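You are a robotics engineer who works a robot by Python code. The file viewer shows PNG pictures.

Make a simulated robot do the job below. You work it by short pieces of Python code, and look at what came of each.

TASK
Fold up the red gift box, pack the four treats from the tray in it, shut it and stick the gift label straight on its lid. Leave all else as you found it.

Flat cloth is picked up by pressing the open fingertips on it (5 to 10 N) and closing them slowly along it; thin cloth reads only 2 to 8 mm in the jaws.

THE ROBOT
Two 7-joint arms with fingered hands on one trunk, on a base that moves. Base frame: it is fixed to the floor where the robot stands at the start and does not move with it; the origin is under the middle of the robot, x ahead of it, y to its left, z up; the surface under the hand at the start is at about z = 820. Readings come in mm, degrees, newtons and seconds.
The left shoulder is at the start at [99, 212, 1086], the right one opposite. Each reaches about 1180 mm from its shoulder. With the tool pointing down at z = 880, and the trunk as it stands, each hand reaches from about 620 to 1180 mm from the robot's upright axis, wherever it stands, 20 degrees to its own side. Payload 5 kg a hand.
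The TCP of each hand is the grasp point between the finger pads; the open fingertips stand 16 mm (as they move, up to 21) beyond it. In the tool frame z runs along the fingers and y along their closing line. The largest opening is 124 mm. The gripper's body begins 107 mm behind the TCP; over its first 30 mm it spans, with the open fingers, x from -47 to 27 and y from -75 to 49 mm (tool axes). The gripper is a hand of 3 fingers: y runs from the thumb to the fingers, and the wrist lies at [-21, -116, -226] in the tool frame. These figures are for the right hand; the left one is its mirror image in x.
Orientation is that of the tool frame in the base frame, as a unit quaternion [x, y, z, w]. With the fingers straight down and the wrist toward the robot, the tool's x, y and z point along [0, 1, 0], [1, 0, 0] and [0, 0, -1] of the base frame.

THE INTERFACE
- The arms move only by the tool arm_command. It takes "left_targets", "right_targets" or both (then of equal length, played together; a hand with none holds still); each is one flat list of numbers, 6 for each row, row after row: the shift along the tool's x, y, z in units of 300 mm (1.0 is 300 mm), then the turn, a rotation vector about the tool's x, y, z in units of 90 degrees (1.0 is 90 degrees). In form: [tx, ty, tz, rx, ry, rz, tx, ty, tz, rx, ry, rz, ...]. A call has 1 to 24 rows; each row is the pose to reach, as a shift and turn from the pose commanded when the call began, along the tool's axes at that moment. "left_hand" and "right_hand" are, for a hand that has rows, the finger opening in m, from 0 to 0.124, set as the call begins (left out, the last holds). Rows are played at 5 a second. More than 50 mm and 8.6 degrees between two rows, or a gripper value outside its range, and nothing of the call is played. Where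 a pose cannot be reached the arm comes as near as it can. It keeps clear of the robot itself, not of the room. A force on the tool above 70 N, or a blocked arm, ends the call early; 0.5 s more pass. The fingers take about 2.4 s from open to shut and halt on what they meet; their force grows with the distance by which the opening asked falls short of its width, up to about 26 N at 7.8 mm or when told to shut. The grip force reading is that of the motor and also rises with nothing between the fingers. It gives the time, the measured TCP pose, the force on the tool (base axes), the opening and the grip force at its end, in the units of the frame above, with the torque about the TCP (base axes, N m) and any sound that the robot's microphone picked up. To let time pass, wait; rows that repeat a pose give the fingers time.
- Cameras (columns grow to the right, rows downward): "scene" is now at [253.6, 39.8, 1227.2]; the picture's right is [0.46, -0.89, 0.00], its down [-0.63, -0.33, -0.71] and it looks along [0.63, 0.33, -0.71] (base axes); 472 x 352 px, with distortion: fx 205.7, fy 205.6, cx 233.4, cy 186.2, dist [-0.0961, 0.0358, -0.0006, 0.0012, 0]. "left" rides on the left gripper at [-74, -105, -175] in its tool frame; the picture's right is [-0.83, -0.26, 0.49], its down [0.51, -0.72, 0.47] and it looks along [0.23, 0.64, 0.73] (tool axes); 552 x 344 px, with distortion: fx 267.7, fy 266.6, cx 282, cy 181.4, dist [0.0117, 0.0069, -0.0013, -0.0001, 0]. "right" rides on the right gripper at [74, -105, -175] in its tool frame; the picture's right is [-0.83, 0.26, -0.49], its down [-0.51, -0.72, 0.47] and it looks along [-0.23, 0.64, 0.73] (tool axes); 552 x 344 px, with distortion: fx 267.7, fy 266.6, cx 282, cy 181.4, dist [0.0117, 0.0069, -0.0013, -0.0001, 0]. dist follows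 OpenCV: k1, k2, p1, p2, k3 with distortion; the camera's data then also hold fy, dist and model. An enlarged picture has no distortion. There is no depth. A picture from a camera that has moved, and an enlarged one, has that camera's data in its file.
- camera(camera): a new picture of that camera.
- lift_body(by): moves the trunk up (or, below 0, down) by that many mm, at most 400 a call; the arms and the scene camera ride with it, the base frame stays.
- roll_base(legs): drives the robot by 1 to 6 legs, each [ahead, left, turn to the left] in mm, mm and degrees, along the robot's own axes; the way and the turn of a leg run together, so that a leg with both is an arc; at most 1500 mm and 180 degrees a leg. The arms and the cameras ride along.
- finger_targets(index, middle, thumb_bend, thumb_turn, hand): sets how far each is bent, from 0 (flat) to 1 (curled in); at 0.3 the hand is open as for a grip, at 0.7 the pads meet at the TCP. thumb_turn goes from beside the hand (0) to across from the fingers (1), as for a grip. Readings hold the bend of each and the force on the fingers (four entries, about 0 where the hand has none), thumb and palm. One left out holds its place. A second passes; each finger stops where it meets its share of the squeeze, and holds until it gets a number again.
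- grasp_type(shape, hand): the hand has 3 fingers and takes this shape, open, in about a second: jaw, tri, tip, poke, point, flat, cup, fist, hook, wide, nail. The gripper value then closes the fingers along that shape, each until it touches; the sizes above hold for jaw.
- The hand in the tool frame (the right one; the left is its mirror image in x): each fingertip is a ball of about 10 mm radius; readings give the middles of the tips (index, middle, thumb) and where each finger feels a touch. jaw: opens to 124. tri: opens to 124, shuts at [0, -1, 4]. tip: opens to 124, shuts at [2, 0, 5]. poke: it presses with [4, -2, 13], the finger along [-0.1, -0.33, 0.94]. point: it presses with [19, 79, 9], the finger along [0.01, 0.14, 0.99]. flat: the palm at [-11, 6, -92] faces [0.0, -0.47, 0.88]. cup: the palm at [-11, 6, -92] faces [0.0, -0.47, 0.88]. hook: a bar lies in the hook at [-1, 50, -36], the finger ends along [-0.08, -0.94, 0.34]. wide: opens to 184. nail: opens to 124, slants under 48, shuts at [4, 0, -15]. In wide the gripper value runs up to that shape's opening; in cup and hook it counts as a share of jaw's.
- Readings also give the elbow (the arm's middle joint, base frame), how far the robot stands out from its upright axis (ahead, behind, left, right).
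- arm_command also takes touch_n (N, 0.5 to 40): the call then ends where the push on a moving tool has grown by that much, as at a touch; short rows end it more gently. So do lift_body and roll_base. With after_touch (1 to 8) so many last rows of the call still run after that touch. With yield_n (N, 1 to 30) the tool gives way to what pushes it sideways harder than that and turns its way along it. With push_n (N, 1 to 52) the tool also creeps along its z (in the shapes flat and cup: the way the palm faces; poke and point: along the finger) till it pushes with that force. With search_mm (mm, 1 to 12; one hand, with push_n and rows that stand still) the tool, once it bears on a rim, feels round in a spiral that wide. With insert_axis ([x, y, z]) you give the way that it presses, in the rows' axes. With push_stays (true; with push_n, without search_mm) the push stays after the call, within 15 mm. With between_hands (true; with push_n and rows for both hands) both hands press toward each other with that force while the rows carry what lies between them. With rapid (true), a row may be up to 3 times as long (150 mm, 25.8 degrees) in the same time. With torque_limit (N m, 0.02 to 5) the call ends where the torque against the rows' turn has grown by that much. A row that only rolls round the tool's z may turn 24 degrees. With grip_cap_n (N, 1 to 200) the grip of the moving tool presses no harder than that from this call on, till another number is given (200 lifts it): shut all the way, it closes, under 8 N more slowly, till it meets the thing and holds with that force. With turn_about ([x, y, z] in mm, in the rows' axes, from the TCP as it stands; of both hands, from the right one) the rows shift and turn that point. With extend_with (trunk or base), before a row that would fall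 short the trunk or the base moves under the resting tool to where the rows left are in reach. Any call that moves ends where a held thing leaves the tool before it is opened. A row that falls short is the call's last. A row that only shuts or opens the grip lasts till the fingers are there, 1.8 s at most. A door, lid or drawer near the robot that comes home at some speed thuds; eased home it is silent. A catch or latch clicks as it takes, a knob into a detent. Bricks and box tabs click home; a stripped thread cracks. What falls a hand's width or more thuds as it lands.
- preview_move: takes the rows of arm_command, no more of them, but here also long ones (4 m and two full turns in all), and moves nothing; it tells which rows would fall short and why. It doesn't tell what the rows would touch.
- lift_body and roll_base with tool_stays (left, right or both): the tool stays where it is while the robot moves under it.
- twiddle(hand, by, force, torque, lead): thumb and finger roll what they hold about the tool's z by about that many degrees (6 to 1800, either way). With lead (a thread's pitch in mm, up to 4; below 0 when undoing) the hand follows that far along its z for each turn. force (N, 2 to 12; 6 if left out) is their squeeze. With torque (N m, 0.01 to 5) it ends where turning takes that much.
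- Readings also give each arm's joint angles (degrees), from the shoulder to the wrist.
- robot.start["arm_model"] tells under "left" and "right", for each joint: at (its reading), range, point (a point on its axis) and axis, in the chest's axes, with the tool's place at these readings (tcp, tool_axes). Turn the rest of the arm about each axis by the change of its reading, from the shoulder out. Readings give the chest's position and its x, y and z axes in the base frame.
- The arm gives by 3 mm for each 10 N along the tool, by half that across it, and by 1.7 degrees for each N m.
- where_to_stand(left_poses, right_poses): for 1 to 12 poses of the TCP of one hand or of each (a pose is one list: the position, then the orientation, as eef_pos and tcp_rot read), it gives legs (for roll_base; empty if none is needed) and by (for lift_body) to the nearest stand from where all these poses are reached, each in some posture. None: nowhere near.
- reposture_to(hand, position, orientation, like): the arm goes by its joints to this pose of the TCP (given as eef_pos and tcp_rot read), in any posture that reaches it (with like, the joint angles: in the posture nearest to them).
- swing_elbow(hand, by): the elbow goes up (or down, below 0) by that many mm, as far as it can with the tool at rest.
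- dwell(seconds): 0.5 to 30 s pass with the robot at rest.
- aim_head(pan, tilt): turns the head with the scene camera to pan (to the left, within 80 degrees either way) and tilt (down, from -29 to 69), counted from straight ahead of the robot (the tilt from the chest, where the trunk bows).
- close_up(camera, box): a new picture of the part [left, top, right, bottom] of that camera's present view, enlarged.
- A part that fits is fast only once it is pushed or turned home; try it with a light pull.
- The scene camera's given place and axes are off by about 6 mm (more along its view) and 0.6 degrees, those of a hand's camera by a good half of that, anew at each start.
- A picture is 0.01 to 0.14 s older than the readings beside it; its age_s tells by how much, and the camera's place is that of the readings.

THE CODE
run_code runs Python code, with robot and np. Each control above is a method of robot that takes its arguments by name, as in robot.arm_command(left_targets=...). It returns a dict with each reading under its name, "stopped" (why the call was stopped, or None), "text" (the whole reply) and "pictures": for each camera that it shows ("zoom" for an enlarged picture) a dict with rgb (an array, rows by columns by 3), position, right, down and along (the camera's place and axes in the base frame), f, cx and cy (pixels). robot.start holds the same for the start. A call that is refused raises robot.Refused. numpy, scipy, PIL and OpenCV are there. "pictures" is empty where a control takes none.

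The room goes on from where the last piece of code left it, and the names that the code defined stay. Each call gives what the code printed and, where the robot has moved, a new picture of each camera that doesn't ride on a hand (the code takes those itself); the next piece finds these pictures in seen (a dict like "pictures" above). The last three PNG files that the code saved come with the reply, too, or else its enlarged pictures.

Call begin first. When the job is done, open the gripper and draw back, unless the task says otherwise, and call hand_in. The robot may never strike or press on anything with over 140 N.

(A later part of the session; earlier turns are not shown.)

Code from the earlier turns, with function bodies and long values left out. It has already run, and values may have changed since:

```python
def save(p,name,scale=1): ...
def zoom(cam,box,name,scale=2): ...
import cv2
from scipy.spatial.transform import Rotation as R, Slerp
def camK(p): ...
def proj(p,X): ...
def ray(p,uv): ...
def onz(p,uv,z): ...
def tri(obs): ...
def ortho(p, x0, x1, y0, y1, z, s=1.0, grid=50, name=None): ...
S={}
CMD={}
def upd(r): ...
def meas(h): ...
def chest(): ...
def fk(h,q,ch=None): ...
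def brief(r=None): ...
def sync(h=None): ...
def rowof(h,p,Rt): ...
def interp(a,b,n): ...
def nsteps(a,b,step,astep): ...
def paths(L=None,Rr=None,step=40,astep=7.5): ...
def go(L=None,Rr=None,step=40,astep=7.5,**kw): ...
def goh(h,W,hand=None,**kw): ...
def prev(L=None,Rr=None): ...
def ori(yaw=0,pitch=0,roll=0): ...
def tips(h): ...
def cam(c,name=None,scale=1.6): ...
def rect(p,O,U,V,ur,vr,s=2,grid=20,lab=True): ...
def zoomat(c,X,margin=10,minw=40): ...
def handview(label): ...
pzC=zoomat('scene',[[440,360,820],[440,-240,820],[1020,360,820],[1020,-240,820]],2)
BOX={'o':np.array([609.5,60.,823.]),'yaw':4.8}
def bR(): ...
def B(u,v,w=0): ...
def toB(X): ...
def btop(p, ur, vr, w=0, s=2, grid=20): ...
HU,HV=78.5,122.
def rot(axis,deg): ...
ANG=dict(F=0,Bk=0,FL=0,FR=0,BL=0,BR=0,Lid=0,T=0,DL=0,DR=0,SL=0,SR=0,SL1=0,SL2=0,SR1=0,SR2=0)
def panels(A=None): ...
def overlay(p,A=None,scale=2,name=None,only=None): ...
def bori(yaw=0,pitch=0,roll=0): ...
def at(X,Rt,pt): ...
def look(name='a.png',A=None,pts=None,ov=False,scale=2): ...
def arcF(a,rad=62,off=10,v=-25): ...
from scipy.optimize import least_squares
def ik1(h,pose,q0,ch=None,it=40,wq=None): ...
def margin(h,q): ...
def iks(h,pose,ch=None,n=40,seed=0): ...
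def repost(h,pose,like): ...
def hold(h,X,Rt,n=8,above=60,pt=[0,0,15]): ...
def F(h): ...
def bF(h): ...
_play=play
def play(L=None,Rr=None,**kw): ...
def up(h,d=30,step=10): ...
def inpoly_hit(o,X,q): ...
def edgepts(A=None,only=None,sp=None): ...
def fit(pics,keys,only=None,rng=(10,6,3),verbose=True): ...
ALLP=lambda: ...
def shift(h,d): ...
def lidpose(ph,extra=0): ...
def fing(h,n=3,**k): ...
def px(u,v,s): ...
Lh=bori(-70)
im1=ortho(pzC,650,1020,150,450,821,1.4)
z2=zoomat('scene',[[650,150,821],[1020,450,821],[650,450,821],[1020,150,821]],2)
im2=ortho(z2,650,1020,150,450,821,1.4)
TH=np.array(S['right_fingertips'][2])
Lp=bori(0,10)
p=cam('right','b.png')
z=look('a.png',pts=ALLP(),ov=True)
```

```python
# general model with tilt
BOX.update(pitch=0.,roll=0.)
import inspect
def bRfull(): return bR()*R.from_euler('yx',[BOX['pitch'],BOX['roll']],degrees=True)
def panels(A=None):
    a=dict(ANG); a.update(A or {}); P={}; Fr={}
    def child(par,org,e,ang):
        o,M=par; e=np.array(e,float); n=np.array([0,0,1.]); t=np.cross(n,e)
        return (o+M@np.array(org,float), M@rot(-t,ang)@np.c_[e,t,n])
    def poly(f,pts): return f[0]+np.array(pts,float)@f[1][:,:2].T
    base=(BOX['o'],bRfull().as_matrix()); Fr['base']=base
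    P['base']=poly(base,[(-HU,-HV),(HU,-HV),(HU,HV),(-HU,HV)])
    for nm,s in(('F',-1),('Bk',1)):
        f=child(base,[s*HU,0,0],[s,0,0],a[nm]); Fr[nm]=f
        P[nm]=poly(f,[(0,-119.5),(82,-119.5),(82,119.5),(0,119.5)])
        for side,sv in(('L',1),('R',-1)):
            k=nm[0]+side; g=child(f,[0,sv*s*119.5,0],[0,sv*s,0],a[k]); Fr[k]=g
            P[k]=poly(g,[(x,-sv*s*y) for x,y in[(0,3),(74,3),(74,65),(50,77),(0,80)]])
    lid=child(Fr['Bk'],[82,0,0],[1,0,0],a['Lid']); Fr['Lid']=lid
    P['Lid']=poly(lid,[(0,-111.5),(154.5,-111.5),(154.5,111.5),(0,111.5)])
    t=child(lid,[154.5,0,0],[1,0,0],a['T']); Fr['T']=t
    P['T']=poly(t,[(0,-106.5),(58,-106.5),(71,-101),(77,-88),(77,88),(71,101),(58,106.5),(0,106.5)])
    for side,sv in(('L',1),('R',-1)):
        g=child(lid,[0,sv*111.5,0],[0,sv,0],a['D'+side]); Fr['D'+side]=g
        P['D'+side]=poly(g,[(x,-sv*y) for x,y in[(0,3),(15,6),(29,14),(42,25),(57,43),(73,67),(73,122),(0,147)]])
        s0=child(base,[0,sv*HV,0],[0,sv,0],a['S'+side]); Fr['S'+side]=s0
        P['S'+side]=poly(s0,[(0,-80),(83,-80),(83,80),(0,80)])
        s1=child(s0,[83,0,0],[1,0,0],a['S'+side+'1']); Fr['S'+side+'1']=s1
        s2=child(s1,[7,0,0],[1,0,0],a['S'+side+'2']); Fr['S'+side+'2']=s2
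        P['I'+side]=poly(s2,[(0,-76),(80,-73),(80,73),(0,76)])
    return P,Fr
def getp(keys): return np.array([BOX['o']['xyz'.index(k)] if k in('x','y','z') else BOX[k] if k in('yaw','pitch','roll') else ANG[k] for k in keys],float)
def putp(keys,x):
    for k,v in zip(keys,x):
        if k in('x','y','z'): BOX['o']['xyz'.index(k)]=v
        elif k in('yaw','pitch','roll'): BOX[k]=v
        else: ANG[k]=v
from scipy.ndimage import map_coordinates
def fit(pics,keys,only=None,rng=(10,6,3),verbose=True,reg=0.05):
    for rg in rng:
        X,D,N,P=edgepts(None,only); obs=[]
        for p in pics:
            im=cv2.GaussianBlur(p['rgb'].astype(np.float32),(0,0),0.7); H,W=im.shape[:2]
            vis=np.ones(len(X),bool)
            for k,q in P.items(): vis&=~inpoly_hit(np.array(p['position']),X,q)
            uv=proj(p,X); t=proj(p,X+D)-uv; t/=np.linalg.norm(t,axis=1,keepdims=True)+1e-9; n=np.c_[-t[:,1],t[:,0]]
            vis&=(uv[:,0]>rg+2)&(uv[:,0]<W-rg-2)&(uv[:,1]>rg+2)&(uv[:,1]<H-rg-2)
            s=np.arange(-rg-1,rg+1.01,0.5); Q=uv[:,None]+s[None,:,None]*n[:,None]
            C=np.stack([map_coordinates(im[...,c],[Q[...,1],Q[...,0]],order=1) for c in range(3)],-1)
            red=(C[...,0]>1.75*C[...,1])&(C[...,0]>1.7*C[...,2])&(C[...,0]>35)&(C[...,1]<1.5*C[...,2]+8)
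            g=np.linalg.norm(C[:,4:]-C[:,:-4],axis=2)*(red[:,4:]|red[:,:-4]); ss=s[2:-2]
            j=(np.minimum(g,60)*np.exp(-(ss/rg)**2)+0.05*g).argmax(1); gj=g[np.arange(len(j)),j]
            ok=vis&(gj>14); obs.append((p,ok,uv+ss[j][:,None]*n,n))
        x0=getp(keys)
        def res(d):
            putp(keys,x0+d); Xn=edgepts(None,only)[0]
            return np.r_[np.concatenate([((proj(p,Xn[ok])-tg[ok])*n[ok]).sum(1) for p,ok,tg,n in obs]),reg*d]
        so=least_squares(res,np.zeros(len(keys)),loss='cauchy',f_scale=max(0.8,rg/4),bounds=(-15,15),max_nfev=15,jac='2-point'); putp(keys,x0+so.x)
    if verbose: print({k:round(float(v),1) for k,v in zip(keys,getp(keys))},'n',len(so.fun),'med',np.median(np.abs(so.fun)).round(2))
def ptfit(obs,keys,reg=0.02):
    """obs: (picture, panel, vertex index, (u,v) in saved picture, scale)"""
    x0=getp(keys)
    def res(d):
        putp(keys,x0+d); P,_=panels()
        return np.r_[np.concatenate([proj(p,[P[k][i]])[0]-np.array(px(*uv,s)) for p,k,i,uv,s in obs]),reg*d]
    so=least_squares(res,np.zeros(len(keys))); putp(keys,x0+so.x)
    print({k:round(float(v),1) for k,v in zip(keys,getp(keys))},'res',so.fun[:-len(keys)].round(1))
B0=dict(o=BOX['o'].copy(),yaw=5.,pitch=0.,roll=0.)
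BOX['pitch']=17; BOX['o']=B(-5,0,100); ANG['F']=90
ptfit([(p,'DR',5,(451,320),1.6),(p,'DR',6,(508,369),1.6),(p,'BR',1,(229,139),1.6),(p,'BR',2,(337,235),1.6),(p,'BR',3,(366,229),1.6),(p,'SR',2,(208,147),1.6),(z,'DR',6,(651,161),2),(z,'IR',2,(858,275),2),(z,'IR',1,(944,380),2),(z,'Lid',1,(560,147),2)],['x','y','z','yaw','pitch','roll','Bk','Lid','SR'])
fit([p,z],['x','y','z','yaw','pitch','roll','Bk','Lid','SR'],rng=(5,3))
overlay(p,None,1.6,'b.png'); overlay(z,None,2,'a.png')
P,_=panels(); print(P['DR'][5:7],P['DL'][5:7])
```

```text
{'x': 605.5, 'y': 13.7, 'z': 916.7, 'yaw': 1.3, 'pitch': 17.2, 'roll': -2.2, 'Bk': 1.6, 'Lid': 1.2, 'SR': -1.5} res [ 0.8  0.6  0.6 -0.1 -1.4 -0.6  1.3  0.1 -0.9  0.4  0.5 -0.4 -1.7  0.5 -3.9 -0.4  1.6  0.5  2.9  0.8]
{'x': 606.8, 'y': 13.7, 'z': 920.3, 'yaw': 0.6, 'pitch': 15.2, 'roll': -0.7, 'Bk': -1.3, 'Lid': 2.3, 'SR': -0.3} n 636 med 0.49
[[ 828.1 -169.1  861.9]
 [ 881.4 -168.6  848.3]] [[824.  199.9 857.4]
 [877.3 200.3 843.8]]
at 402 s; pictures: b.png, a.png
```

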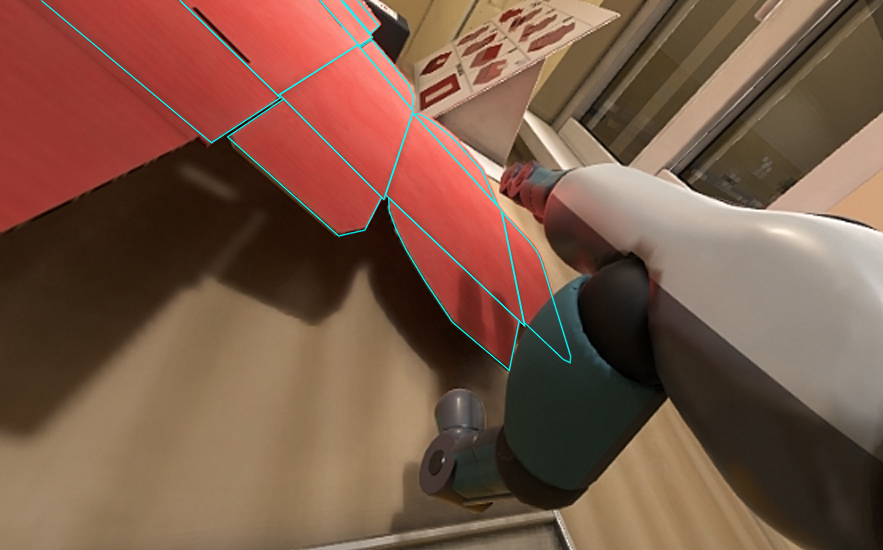

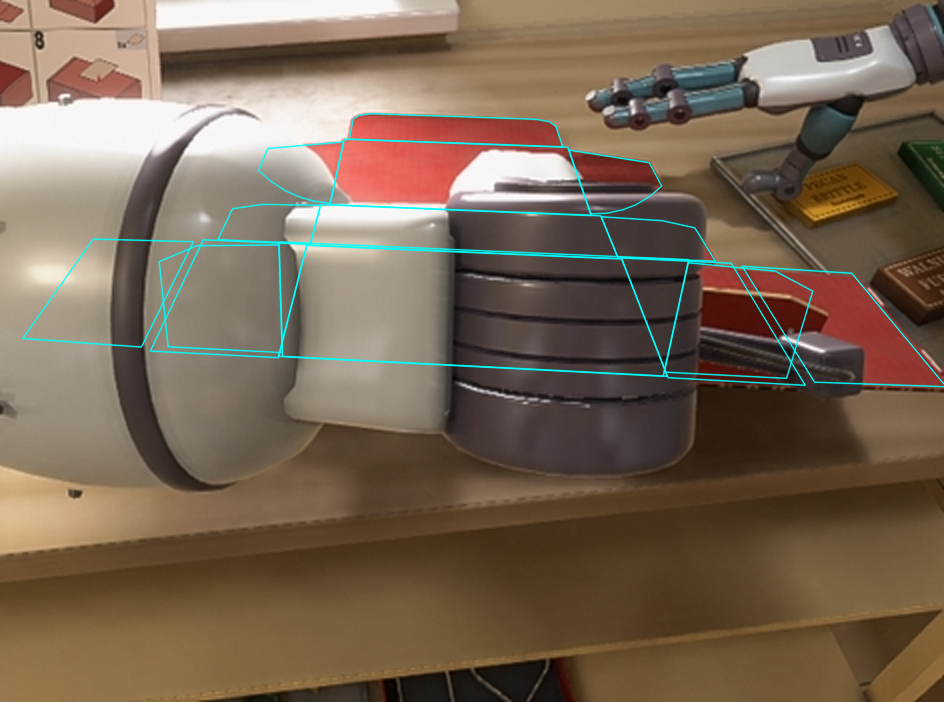

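```python
Rh=ori(78,18)
W=[at([838,-200,900],Rh,TH),at([838,-198,839],Rh,TH),at([845,-153,839],Rh,TH)]
prev(Rr=W)
r=go(Rr=W[:2],step=12,touch_n=3,quiet=True)
r=go(Rr=W[2],step=5,touch_n=3); print(tips('right'))
p=cam('right','a.png')
r=go(Rr=at([846,-152,856],Rh,TH),step=4,quiet=True); print(S['right_finger forces'])
BOX.update(o=np.array([605,15,822.]),yaw=5.,pitch=0.,roll=0.)
r=go(L=(B(-77,-10,60),bori(-1,5)),step=6,quiet=True); print(S['right_finger forces'])
r=go(L=(B(-77,-10,36),bori(-1,3)),step=3,touch_n=3)
p=cam('right','b.png')
z=look('c.png',pts=ALLP())
```

```text
every row is in reach
l p=[528.3  -2.6 986. ] F=[ 0.1 -0.2 -1.5] w=0.7 ff=[14.4, 4.5, 0.1, 0.1, 18.6, 0.0] q=[100, 22, -83, 130, 24, -109, 91]
r p=[ 852.7 -125.7  831.3] F=[0.  0.2 0.6] w=133.5 ff=[0.1, 0.0, 0.0, 0.1, 0.0, 0.1] q=[87, 36, -54, 52, 113, -66, -76]
  > right joints allow a turn about the tool's z of: [220.0, -30.0]
[[ 858.8  -19.   899.3]
 [ 892.8  -14.5  894.5]
 [ 843.3 -153.8  837.8]]
[0.0, 0.1, 0.0, 0.0, 0.4, 0.0]
[0.1, 0.0, 0.0, 0.0, 0.5, 0.0]
l p=[528.5  -2.4 863.8] F=[-0.1 -0.2  1.5] w=0.8 ff=[13.5, 4.9, 0.0, 0.0, 18.3, 0.0] q=[93, 24, -86, 123, 26, -98, 90]
r p=[ 856.1 -124.7  847.1] F=[-0.2  1.6  0. ] w=134.1 ff=[0.0, 0.1, 0.1, 0.0, 0.6, 0.0] q=[88, 36, -54, 53, 113, -67, -74]
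STOPPED: stopped in row 8 (left hand): the force on the tool changed by as much as was asked; the commanded pose now lies on the row's line, as far along as the tool got
  > left joints allow a turn about the tool's z of: [260.0, -70.0]
  > stopped in row 8 (left hand): the force on the tool changed by as much as was asked; the commanded pose now lies on the row's line, as far along as the tool got
at 417 s; pictures: scene, a.png, b.png, c.png
```

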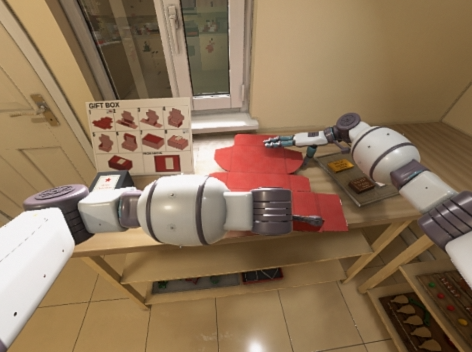

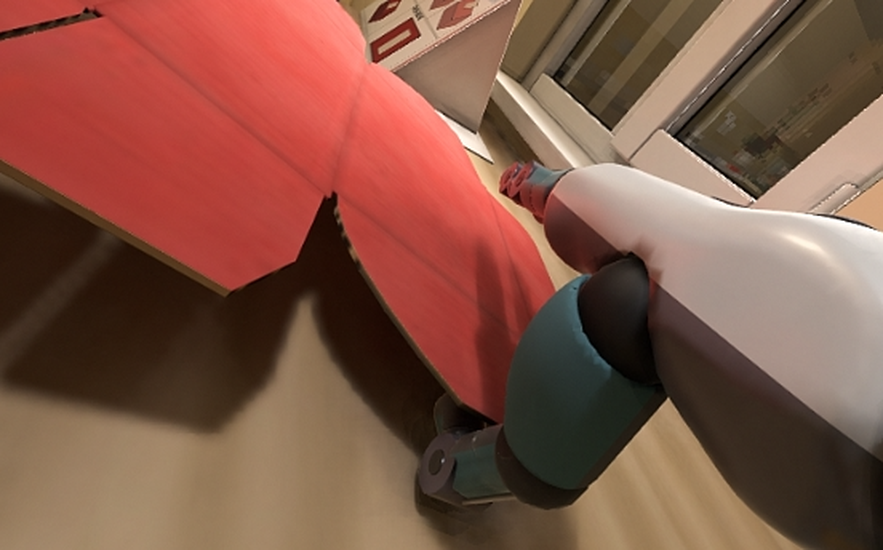

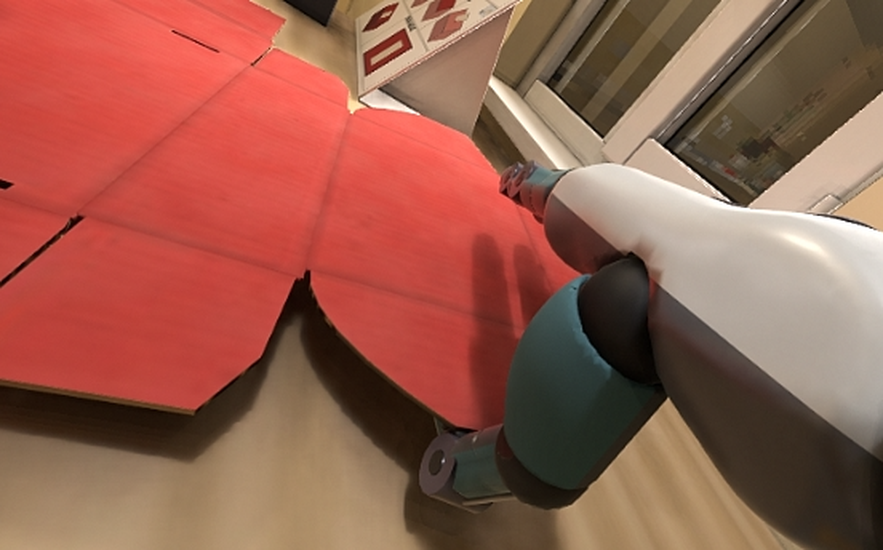

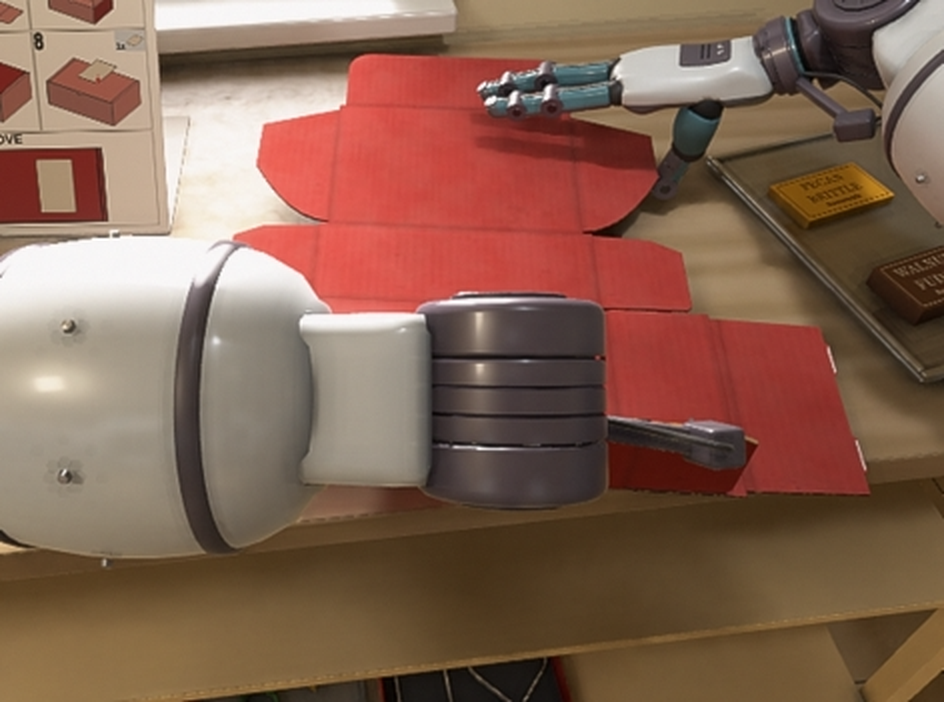

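```python
sync('left')
go(Rr=shift('right',[3,3,-8]),step=3,quiet=True)
play(L=[CMD['left']]*4,lh=0.012,grip_cap_n=200,quiet=True)
play(L=[CMD['left']]*6,lh=0.055,quiet=True); print(S['left_finger forces'],S['right_finger forces'])
up('left',95,12); print(S['left_finger forces'],S['right_finger forces'])
p=cam('right','a.png')
go(L=at(B(-30,60,140),bori(-70),[0,0,15]),quiet=True); print(S['left_finger forces'],S['right_finger forces'])
play(L=[CMD['left']]*7,lh=0.0,quiet=True)
BOX.update(o=np.array([606.,10,826]),yaw=1.5,pitch=-3.); ANG.update(Bk=8,Lid=2,SR=0,F=90)
p=cam('right'); z=zoomat('scene',ALLP()+[B(400,0,100)],2)
fit([z,p],['x','y','z','yaw','pitch','F','Bk','Lid','DR'],rng=(14,10,6,3)); overlay(z,None,2,'c.png'); overlay(p,None,1.6,'b.png');
```

```text
[0.0, 0.0, 0.0, 0.0, 0.0, 0.0] [0.0, 0.0, 0.1, 0.0, 0.4, 0.1]
[0.0, 0.0, 0.0, 0.1, 0.0, 0.1] [0.0, 0.0, 0.0, 0.0, 0.5, 0.0]
[0.0, 0.0, 0.0, 0.0, 0.0, 0.0] [0.1, 0.1, 0.0, 0.0, 0.6, 0.0]
{'x': 608.2, 'y': 11.5, 'z': 823.9, 'yaw': 1.8, 'pitch': -6.5, 'F': 97.0, 'Bk': -1.6, 'Lid': 2.8, 'DR': 9.7} n 1070 med 0.63
at 432 s; pictures: scene, a.png, c.png, b.png
```

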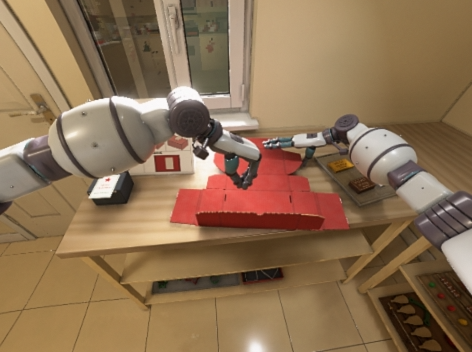

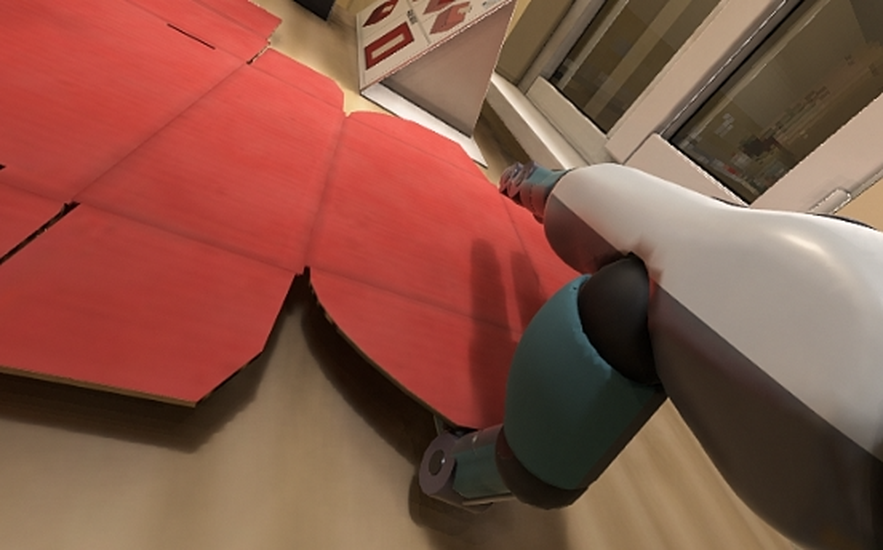

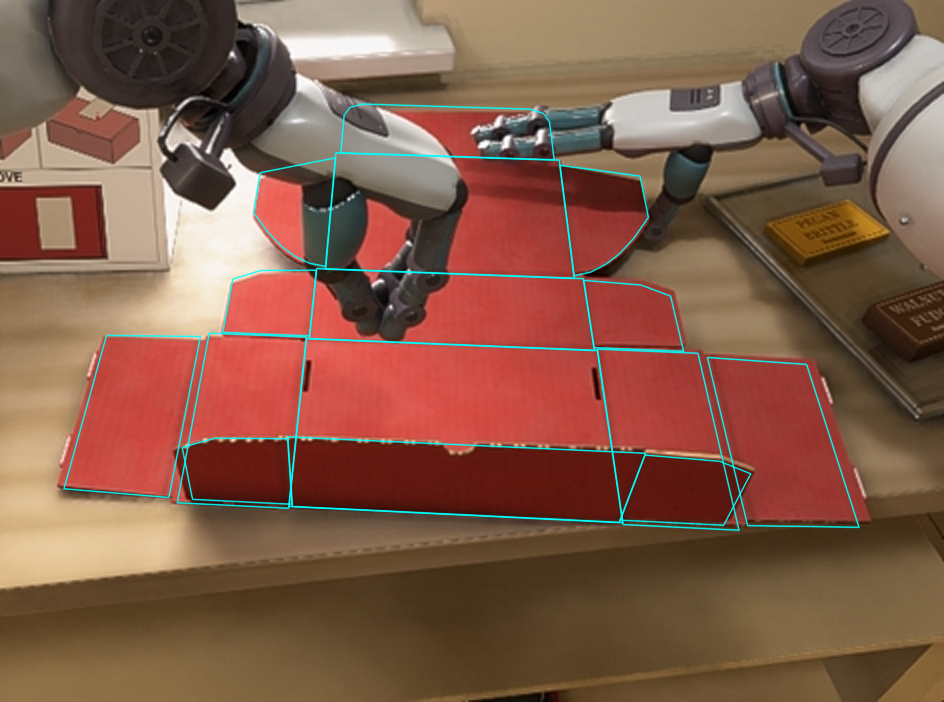

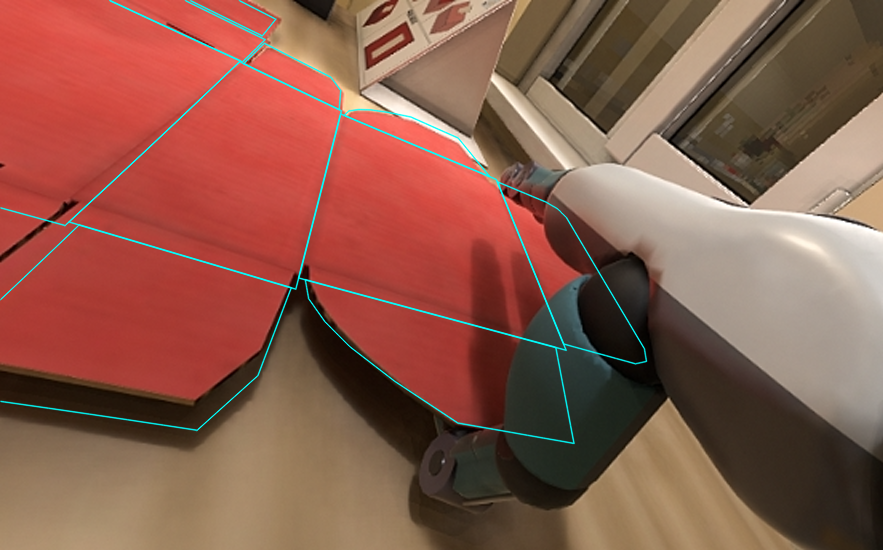

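```python
BOX.update(pitch=0.); BOX['o'][2]=822.
Lh=bori(-65)
r=go(L=at(B(5,55,35),Lh,[0,0,15]),step=15,quiet=True)
r=go(L=at(B(5,55,2),Lh,[0,0,15]),step=3,quiet=True)
r=play(L=[CMD['left']]*8,push_n=22,push_stays=True)
ANG.update(Bk=9,Lid=2,DR=8)
p=cam('right'); z=zoomat('scene',ALLP()+[B(400,0,100)],2)
fit([z],['x','y','yaw','F','Bk','Lid','DR'],rng=(10,6,3)); overlay(z,None,2,'c.png'); overlay(p,None,1.6,'b.png');
def inpanel(k,X):
    o,M=panels()[1][k]; return (np.array(X)-o)@M
print(toB(tips('right')),inpanel('DR',tips('right')[2]),S['right_finger forces'])
```

```text
l p=[611.7  67.4 838. ] F=[-0.3  2.2 21.9] w=0.0 ff=[0.0, 0.0, 0.1, 0.0, 0.1, 0.0] q=[94, 37, -80, 103, 74, -53, -4]
r p=[ 857.6 -121.3  839.5] F=[ 0.9  0.  -2.1] w=134.3 ff=[0.1, 0.0, 0.0, 0.0, 1.1, 0.0] q=[88, 35, -54, 52, 113, -67, -75]
  > left joints allow a turn about the tool's z of: [170.0, -160.0]
{'x': 602.6, 'y': 12.9, 'yaw': 1.8, 'F': 93.7, 'Bk': 8.5, 'Lid': 3.1, 'DR': 12.3} n 754 med 0.45
[[ 260.1  -36.    85.7]
 [ 294.2  -32.6   81. ]
 [ 241.2 -170.4   24.8]] [ 56.8  82.5 -16.4] [0.1, 0.0, 0.0, 0.0, 1.1, 0.0]
at 439 s; pictures: scene, c.png, b.png
```

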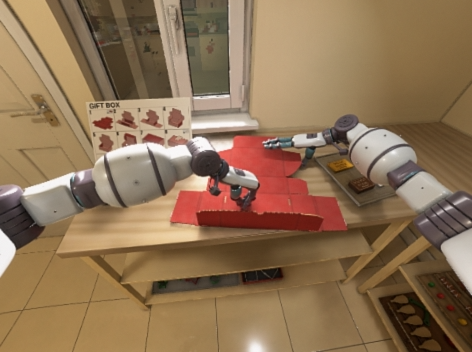

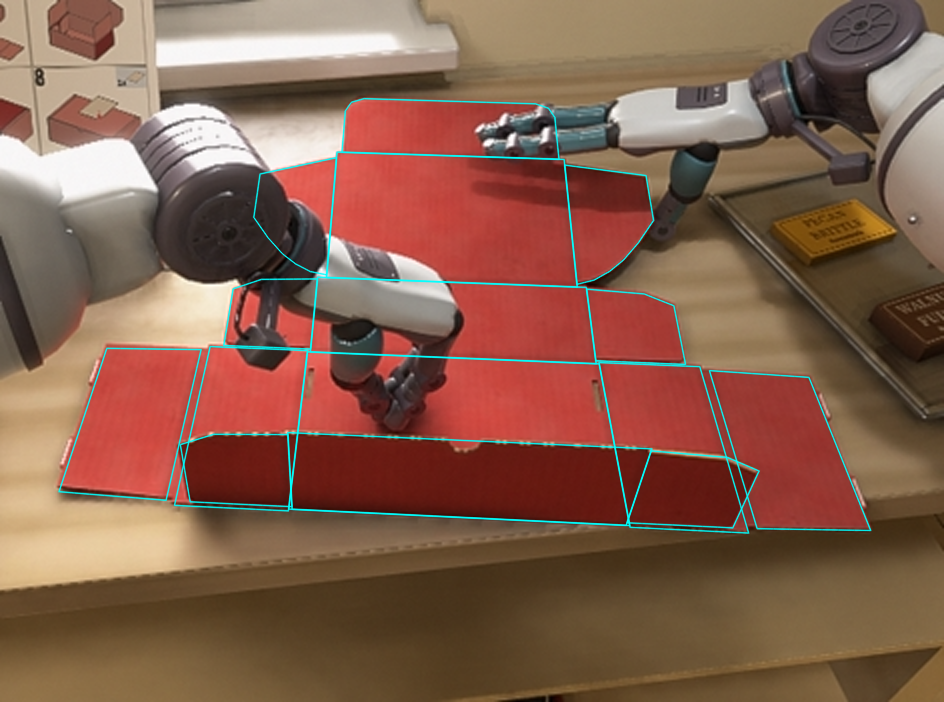

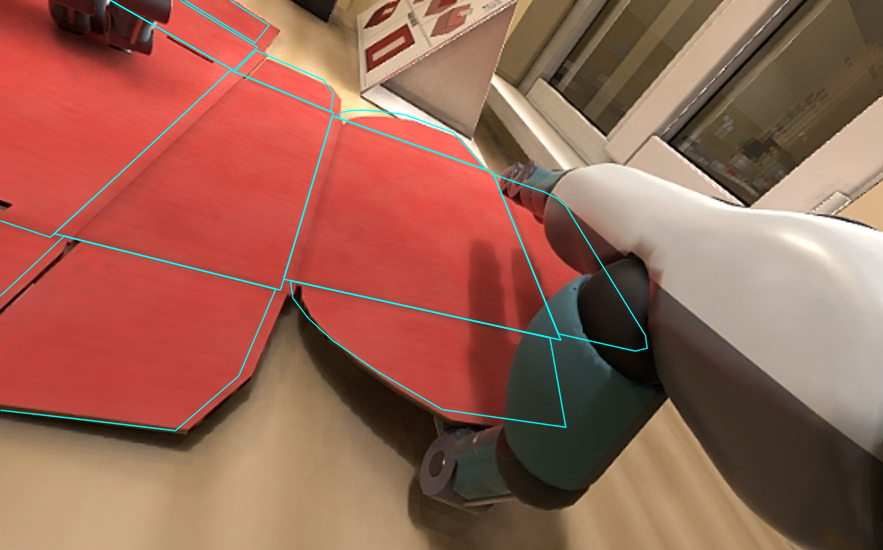

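```python
def onpanel(k,xyz,A):
    o,M=panels(A)[1][k]; return o+M@np.array(xyz,float)
def lidA(a): 
    e=min(a,39)/39; return dict(Bk=a,Lid=16*e,DR=6+18*e)
vax=bR().apply([0,1,0])
loc=inpanel('DR',tips('right')[2]); print(loc)
def bpose(a):
    A=lidA(a); X=onpanel('DR',loc,A); ro=(a+A['Lid']-12)*0.8
    return at(X,R.from_rotvec(-vax*np.radians(ro))*Rh,TH)
prev(Rr=[bpose(a) for a in(15,30,45,60,75)])
for a in(14,20,28,36,45):
    r=_play(None,interp(CMD['right'],bpose(a),6),quiet=True); upd(robot.dwell(seconds=0.5))
    print(a,toB(tips('right')[2]),bF('right'),S['right_finger forces'],bF('left'))
    if S['right_finger forces'][4]<0.4 or r['stopped']: break
ANG.update(lidA(a))
p=cam('right'); z=zoomat('scene',ALLP()+[B(300,0,250)],2)
overlay(z,None,2,'c.png'); overlay(p,None,1.6,'b.png');
```

```text
[ 56.8  82.5 -16.4]
every row is in reach
14 [ 235.6 -171.    47. ] [ 0.7 -0.  -1. ] [0.0, 0.1, 0.0, 0.1, 1.6, 0.1] [ 0.   1.  20.8]
20 [ 227.2 -172.    68. ] [ 0.9 -0.5 -1.6] [0.0, 0.0, 0.0, 0.1, 1.9, 0.1] [ 0.2  1.5 22.8]
28 [ 209.  -171.6   95.4] [ 0.7  0.2 -1.8] [0.0, 0.1, 0.0, 0.0, 2.1, 0.0] [ 0.2  2.8 23. ]
36 [ 190.  -171.8  119.3] [ 2.1 -0.9 -1.8] [0.1, 0.0, 0.1, 0.0, 1.9, 0.1] [ 0.1  2.5 22.3]
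45 [ 167.3 -173.6  136.7] [ 1.6 -0.2 -0.5] [0.1, 0.0, 0.0, 0.0, 1.6, 0.0] [ 1.   2.  22.7]
at 450 s; pictures: scene, c.png, b.png
```

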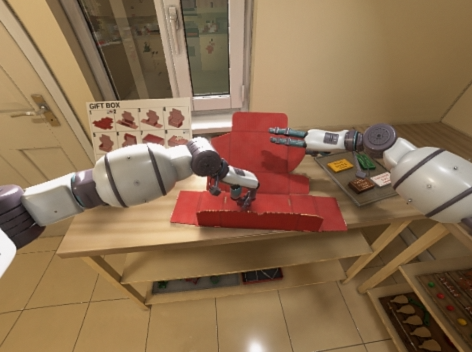

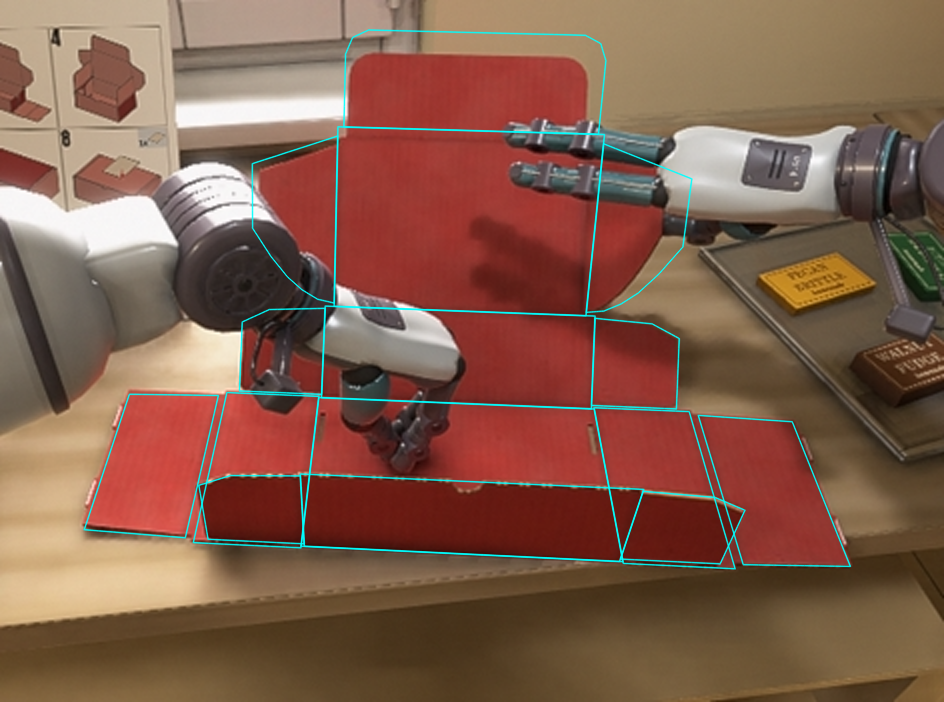

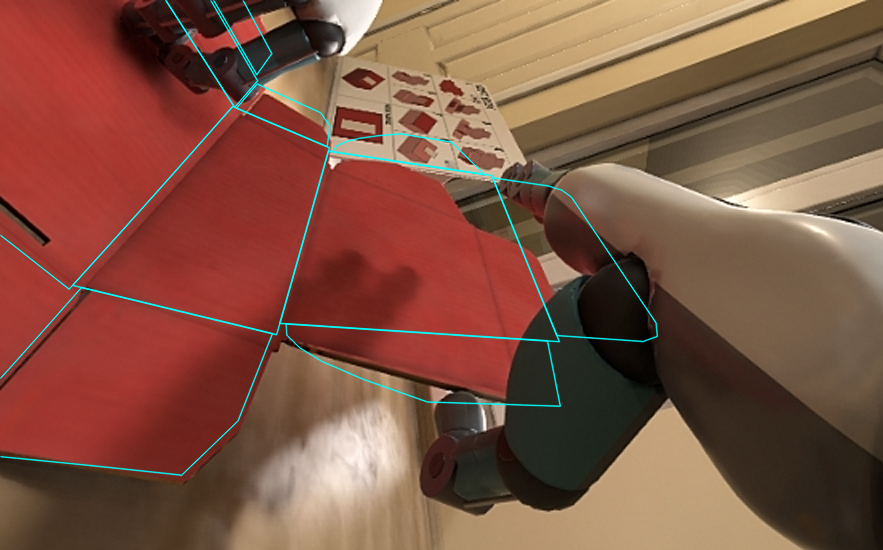

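```python
ANG.update(Bk=45,Lid=8,DR=48,T=-3)
fit([z],['Bk','Lid','DR','T','DL'],rng=(10,6,3))
overlay(z,None,2,'c.png'); overlay(p,None,1.6,'b.png');
print(inpanel('DR',tips('right')[2]),inpanel('Lid',tips('right')))
```

```text
{'Bk': 37.8, 'Lid': 3.5, 'DR': 41.4, 'T': 18.2, 'DL': 14.7} n 710 med 0.5
[79.1 75.1 -4.2] [[  95.3  -38.4  111.2]
 [ 129.1  -34.8  105.2]
 [  75.1 -173.6   49.2]]
at 450 s; pictures: c.png, b.png
```

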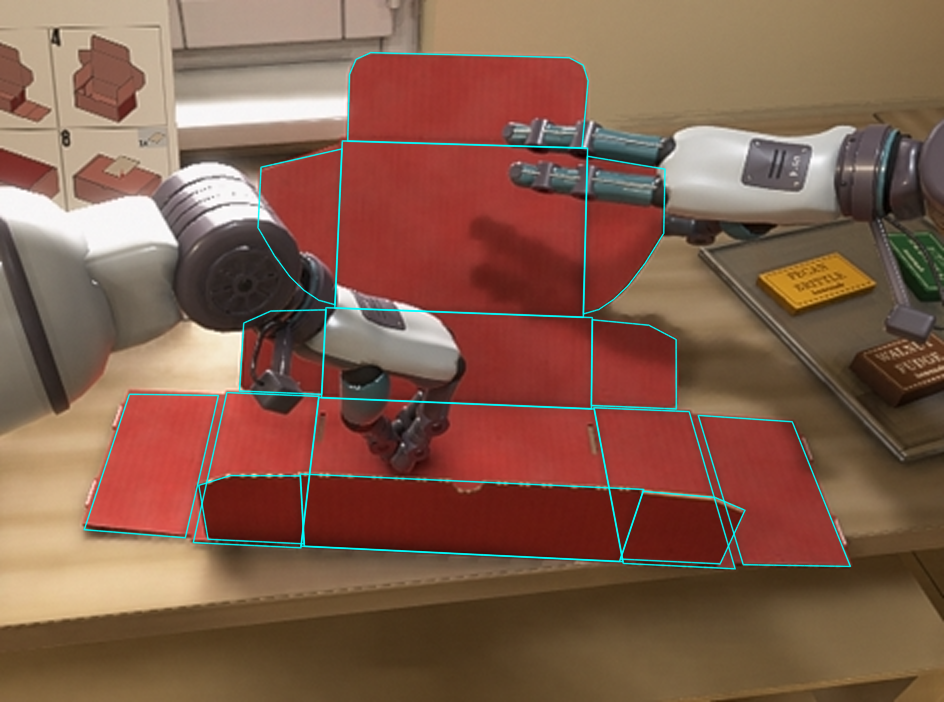

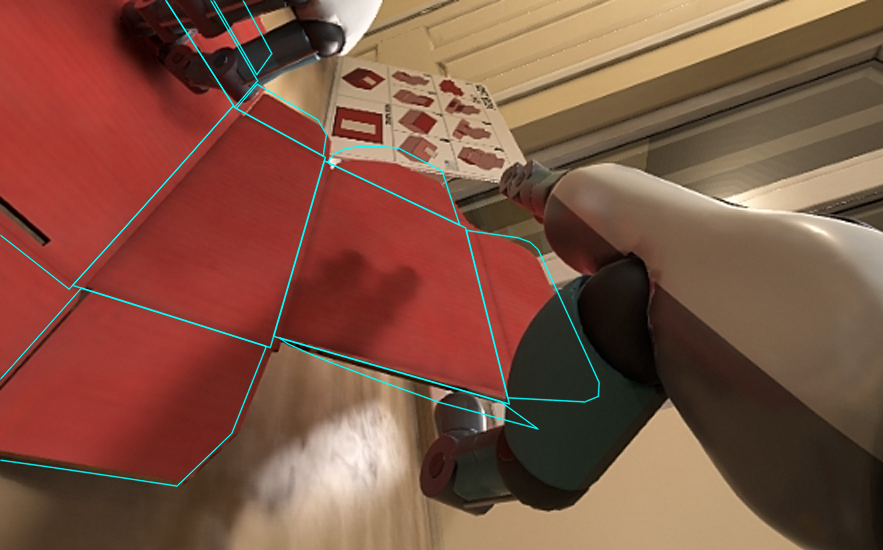

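```python
ANG.update(Bk=40,Lid=5,DR=48,T=0,DL=0)
X0=CMD['right'][0]+CMD['right'][1].apply(TH); R0=CMD['right'][1]
loc=inpanel('DR',X0); print(loc)
def bp2(t):
    A=dict(Bk=40+32*t,Lid=5+3*t,DR=48+17*min(1,t*1.5)); l=loc+[-3*min(1,t*1.5),0,0]
    return at(onpanel('DR',l,A),R.from_rotvec(-vax*np.radians(25*t))*R0,TH)
prev(Rr=[bp2(t) for t in(.3,.6,1)])
r=_play(None,[bp2(t) for t in np.linspace(0.07,1,14)]); print(toB(tips('right')))
ANG.update(Bk=72,Lid=8,DR=65)
p=cam('right'); z=zoomat('scene',ALLP()+[B(200,0,320)],2)
overlay(z,None,2,'c.png'); overlay(p,None,1.6,'b.png');
```

```text
[ 67.2  77.4 -18.2]
every row is in reach
l p=[612.1  67.3 837.9] F=[ 0.2  1.  23.1] w=0.0 ff=[0.1, 0.0, 0.1, 0.1, 0.0, 0.0] q=[94, 37, -80, 103, 73, -53, -4]
r p=[ 684.6 -111.7  990. ] F=[ 0.4 -0.4 -0.1] w=134.2 ff=[0.0, 0.0, 0.0, 0.0, 0.0, 0.0] q=[47, 61, -28, 116, 114, -18, -111]
  > right joints allow a turn about the tool's z of: [240.0, -230.0]
[[  19.8  -21.4  206.5]
 [  39.   -17.8  235. ]
 [  66.6 -155.2  162.1]]
at 454 s; pictures: scene, c.png, b.png
```

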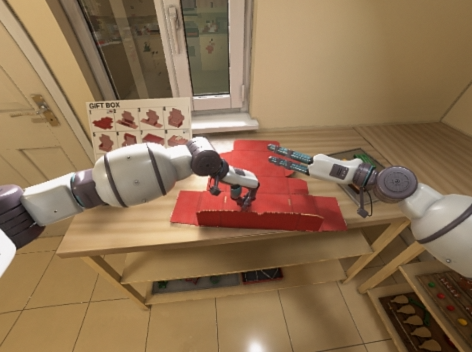

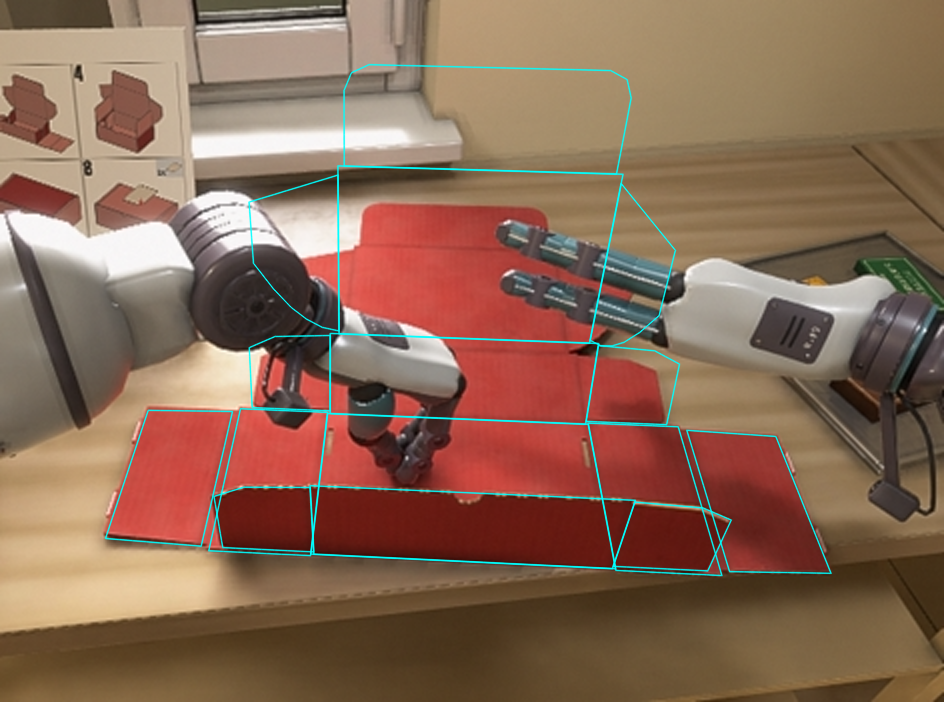

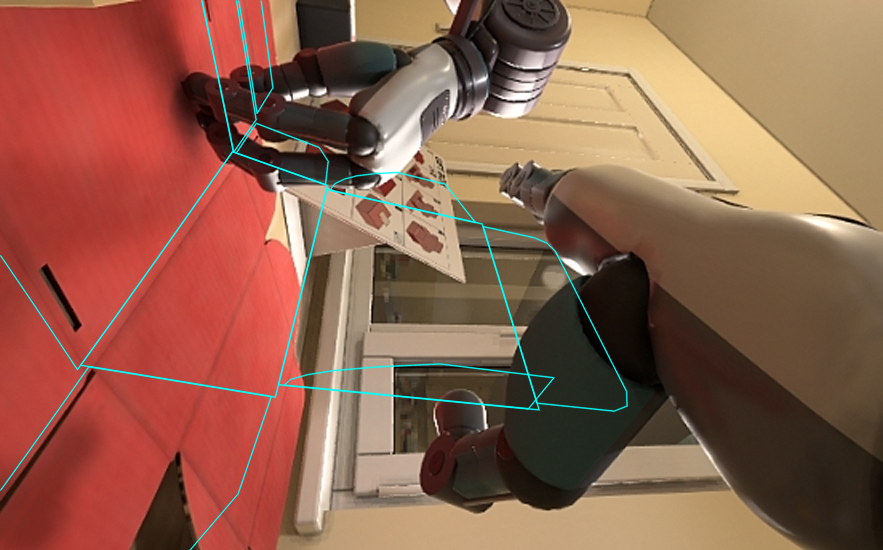

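```python
sync('right')
go(Rr=[(B(130,-260,200),bori(80,15)),(B(230,-270,120),bori(80,20))],quiet=True)
ANG.update(Bk=8,Lid=0,DR=20,T=0,DL=0)
p=cam('right'); z=zoomat('scene',[B(60,200),B(60,-200),B(400,-200,80),B(400,200,80)],2)
fit([z],['Bk','Lid','DR','T'],rng=(10,6,3))
overlay(z,None,2,'c.png'); overlay(p,None,1.6,'b.png');
P,_=panels(); print(toB(P['DR'][5:7]),toB(P['T'][3]),toB(P['BR'][1:3]))
```

```text
{'Bk': 10.3, 'Lid': -5.9, 'DR': 21.8, 'T': 2.0} n 329 med 0.5
[[ 223.8 -179.3   47. ]
 [ 278.7 -179.3   51.3]] [389.7 -88.   35.5] [[  81.5 -193.5    0.5]
 [ 142.4 -193.5   11.7]]
at 457 s; pictures: scene, c.png, b.png
```

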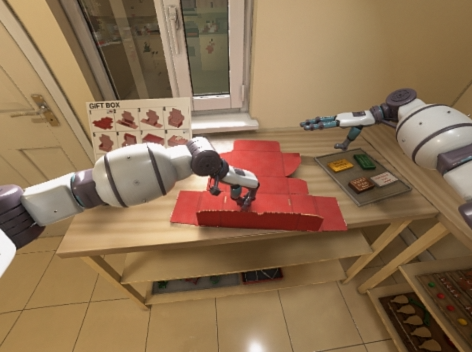

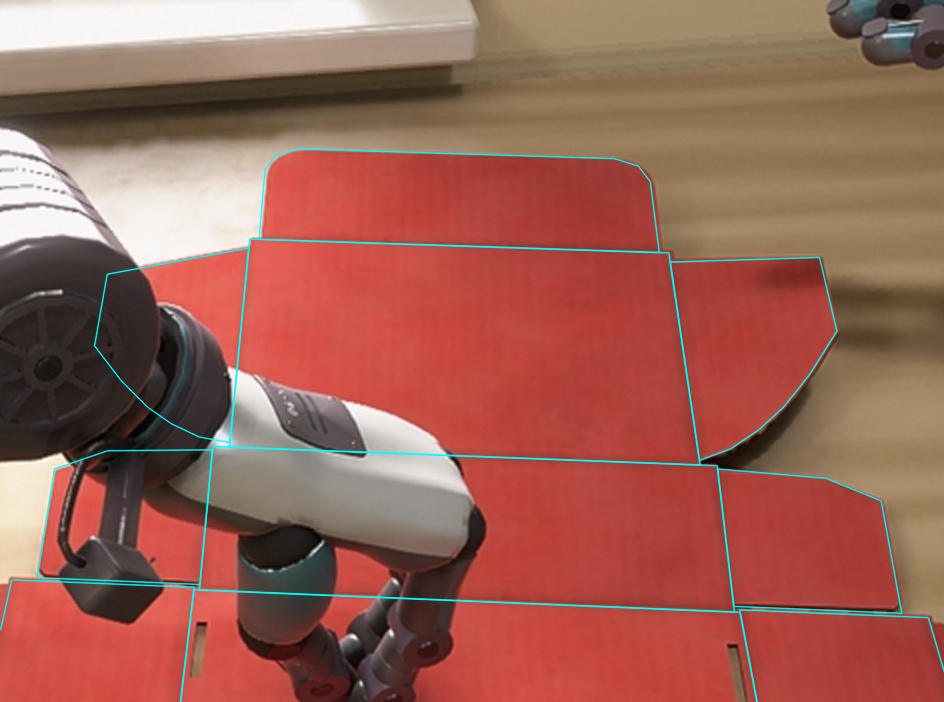

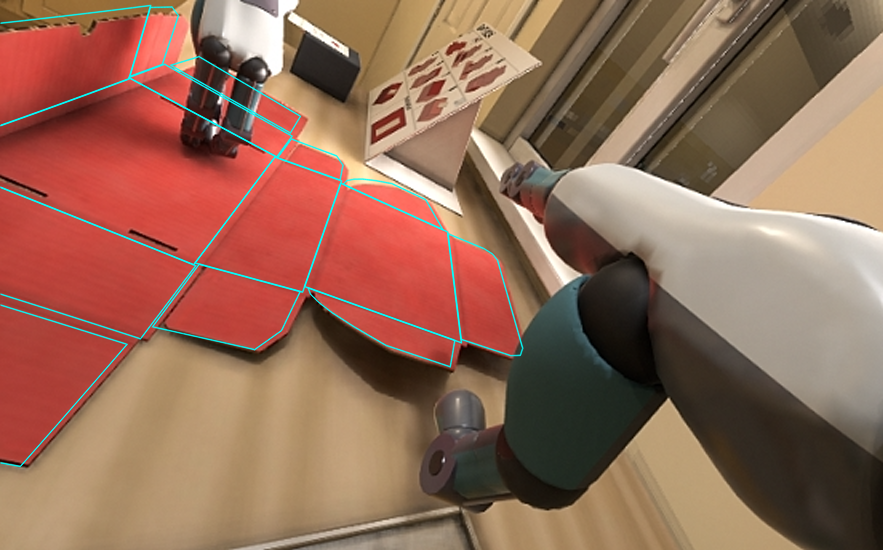

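```python
go(Rr=(B(250,-120,190),bori(30,10)),quiet=True)
upd(robot.grasp_type(shape='hook',hand='right')); upd(robot.dwell(seconds=1.5)); print(S['right_fingertips'],S['right_bend'])
go(Rr=(B(330,-40,150),bori(5,-8)),quiet=True)
print(S['right_fingertips'])
HK=np.array(S['right_fingertips'][:2]).mean(0); Rk=bori(3,-10)
print(bR().inv().apply(Rk.apply(np.array(S['right_fingertips'])-HK)))
p=cam('right'); overlay(p,None,1.6,'b.png');
prev(Rr=[at(B(420,-40,80),Rk,HK),at(B(420,-40,16),Rk,HK)])
```

```text
[[12.2, 41.2, -20.4], [-13.9, 46.4, -11.3], [61.7, 58.8, -50.7]] [0.59, 0.52, 0.76, 0.13]
[[12.2, 41.2, -20.4], [-13.9, 46.4, -11.3], [61.7, 58.8, -50.7]]
[[ -2.5  12.9   4.9]
 [  2.5 -12.9  -4.9]
 [ 17.5  63.6  31.7]]
every row is in reach
at 464 s; pictures: scene, b.png
```

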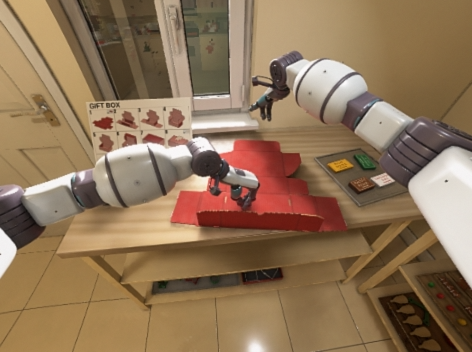

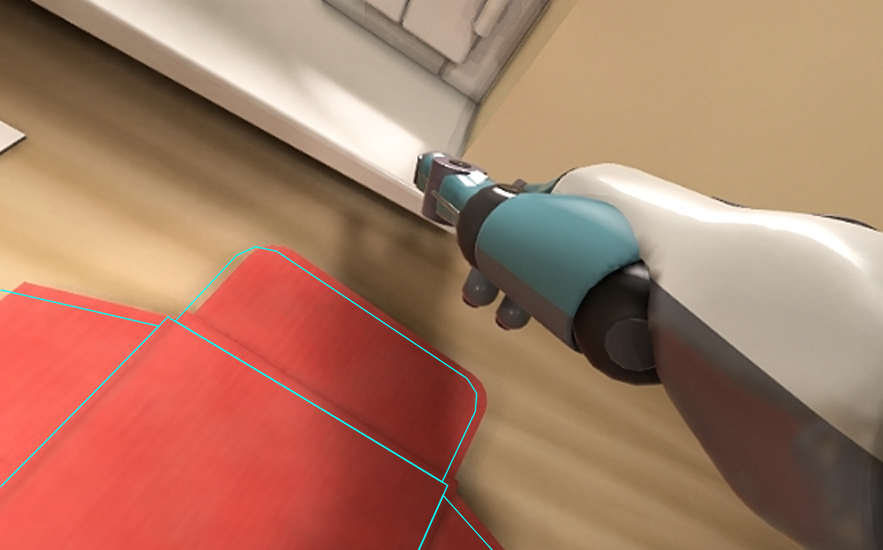

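```python
Rk=bori(0,-10,-14)
print(bR().inv().apply(Rk.apply(np.array(S['right_fingertips'])-HK)))
r=go(Rr=[at(B(418,-30,80),Rk,HK),at(B(418,-30,25),Rk,HK)],step=15,touch_n=3,quiet=True)
r=go(Rr=at(B(418,-30,2),Rk,HK),step=2,touch_n=2,quiet=True); print(toB(tips('right')),S['right_finger forces'])
r=go(Rr=shift('right',[0,0,3]),quiet=True)
r=go(Rr=shift('right',[-34,0,0]),step=3,touch_n=2.5,quiet=True); print(toB(tips('right')),S['right_finger forces'])
p=cam('right'); overlay(p,None,1.6,'a.png');
r=go(Rr=shift('right',[-3,0,40]),step=5,quiet=True); print(toB(tips('right')),S['right_finger forces'],bF('right'))
p=cam('right'); overlay(p,None,1.6,'b.png');
z=zoomat('scene',[B(60,200),B(60,-200),B(400,-200,120),B(400,200,120)],2); overlay(z,None,2,'c.png');
```

```text
[[ -1.8  13.9   1.6]
 [  1.8 -13.9  -1.6]
 [ 20.8  68.4  15.6]]
STOPPED stopped in row 12 (right hand): the force on the tool changed by as much as was asked; the commanded pose now lies on the row's line, as far along as the tool got
[[418.9 -14.5  10.6]
 [421.8 -42.    7.7]
 [441.3  40.   24.9]] [0.0, 1.9, 0.0, 0.1, 0.0, 0.0]
[[384.6 -16.5  12.8]
 [387.4 -44.    9.8]
 [408.7  38.8  28.4]] [0.6, 0.0, 0.1, 0.0, 1.8, 0.1]
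[[380.8 -15.1  51.1]
 [383.6 -42.6  47.9]
 [404.   41.   65.9]] [1.5, 0.0, 0.0, 0.1, 1.5, 0.0] [ 1.2 -1.1 -0.1]
at 479 s; pictures: scene, a.png, b.png, c.png
```

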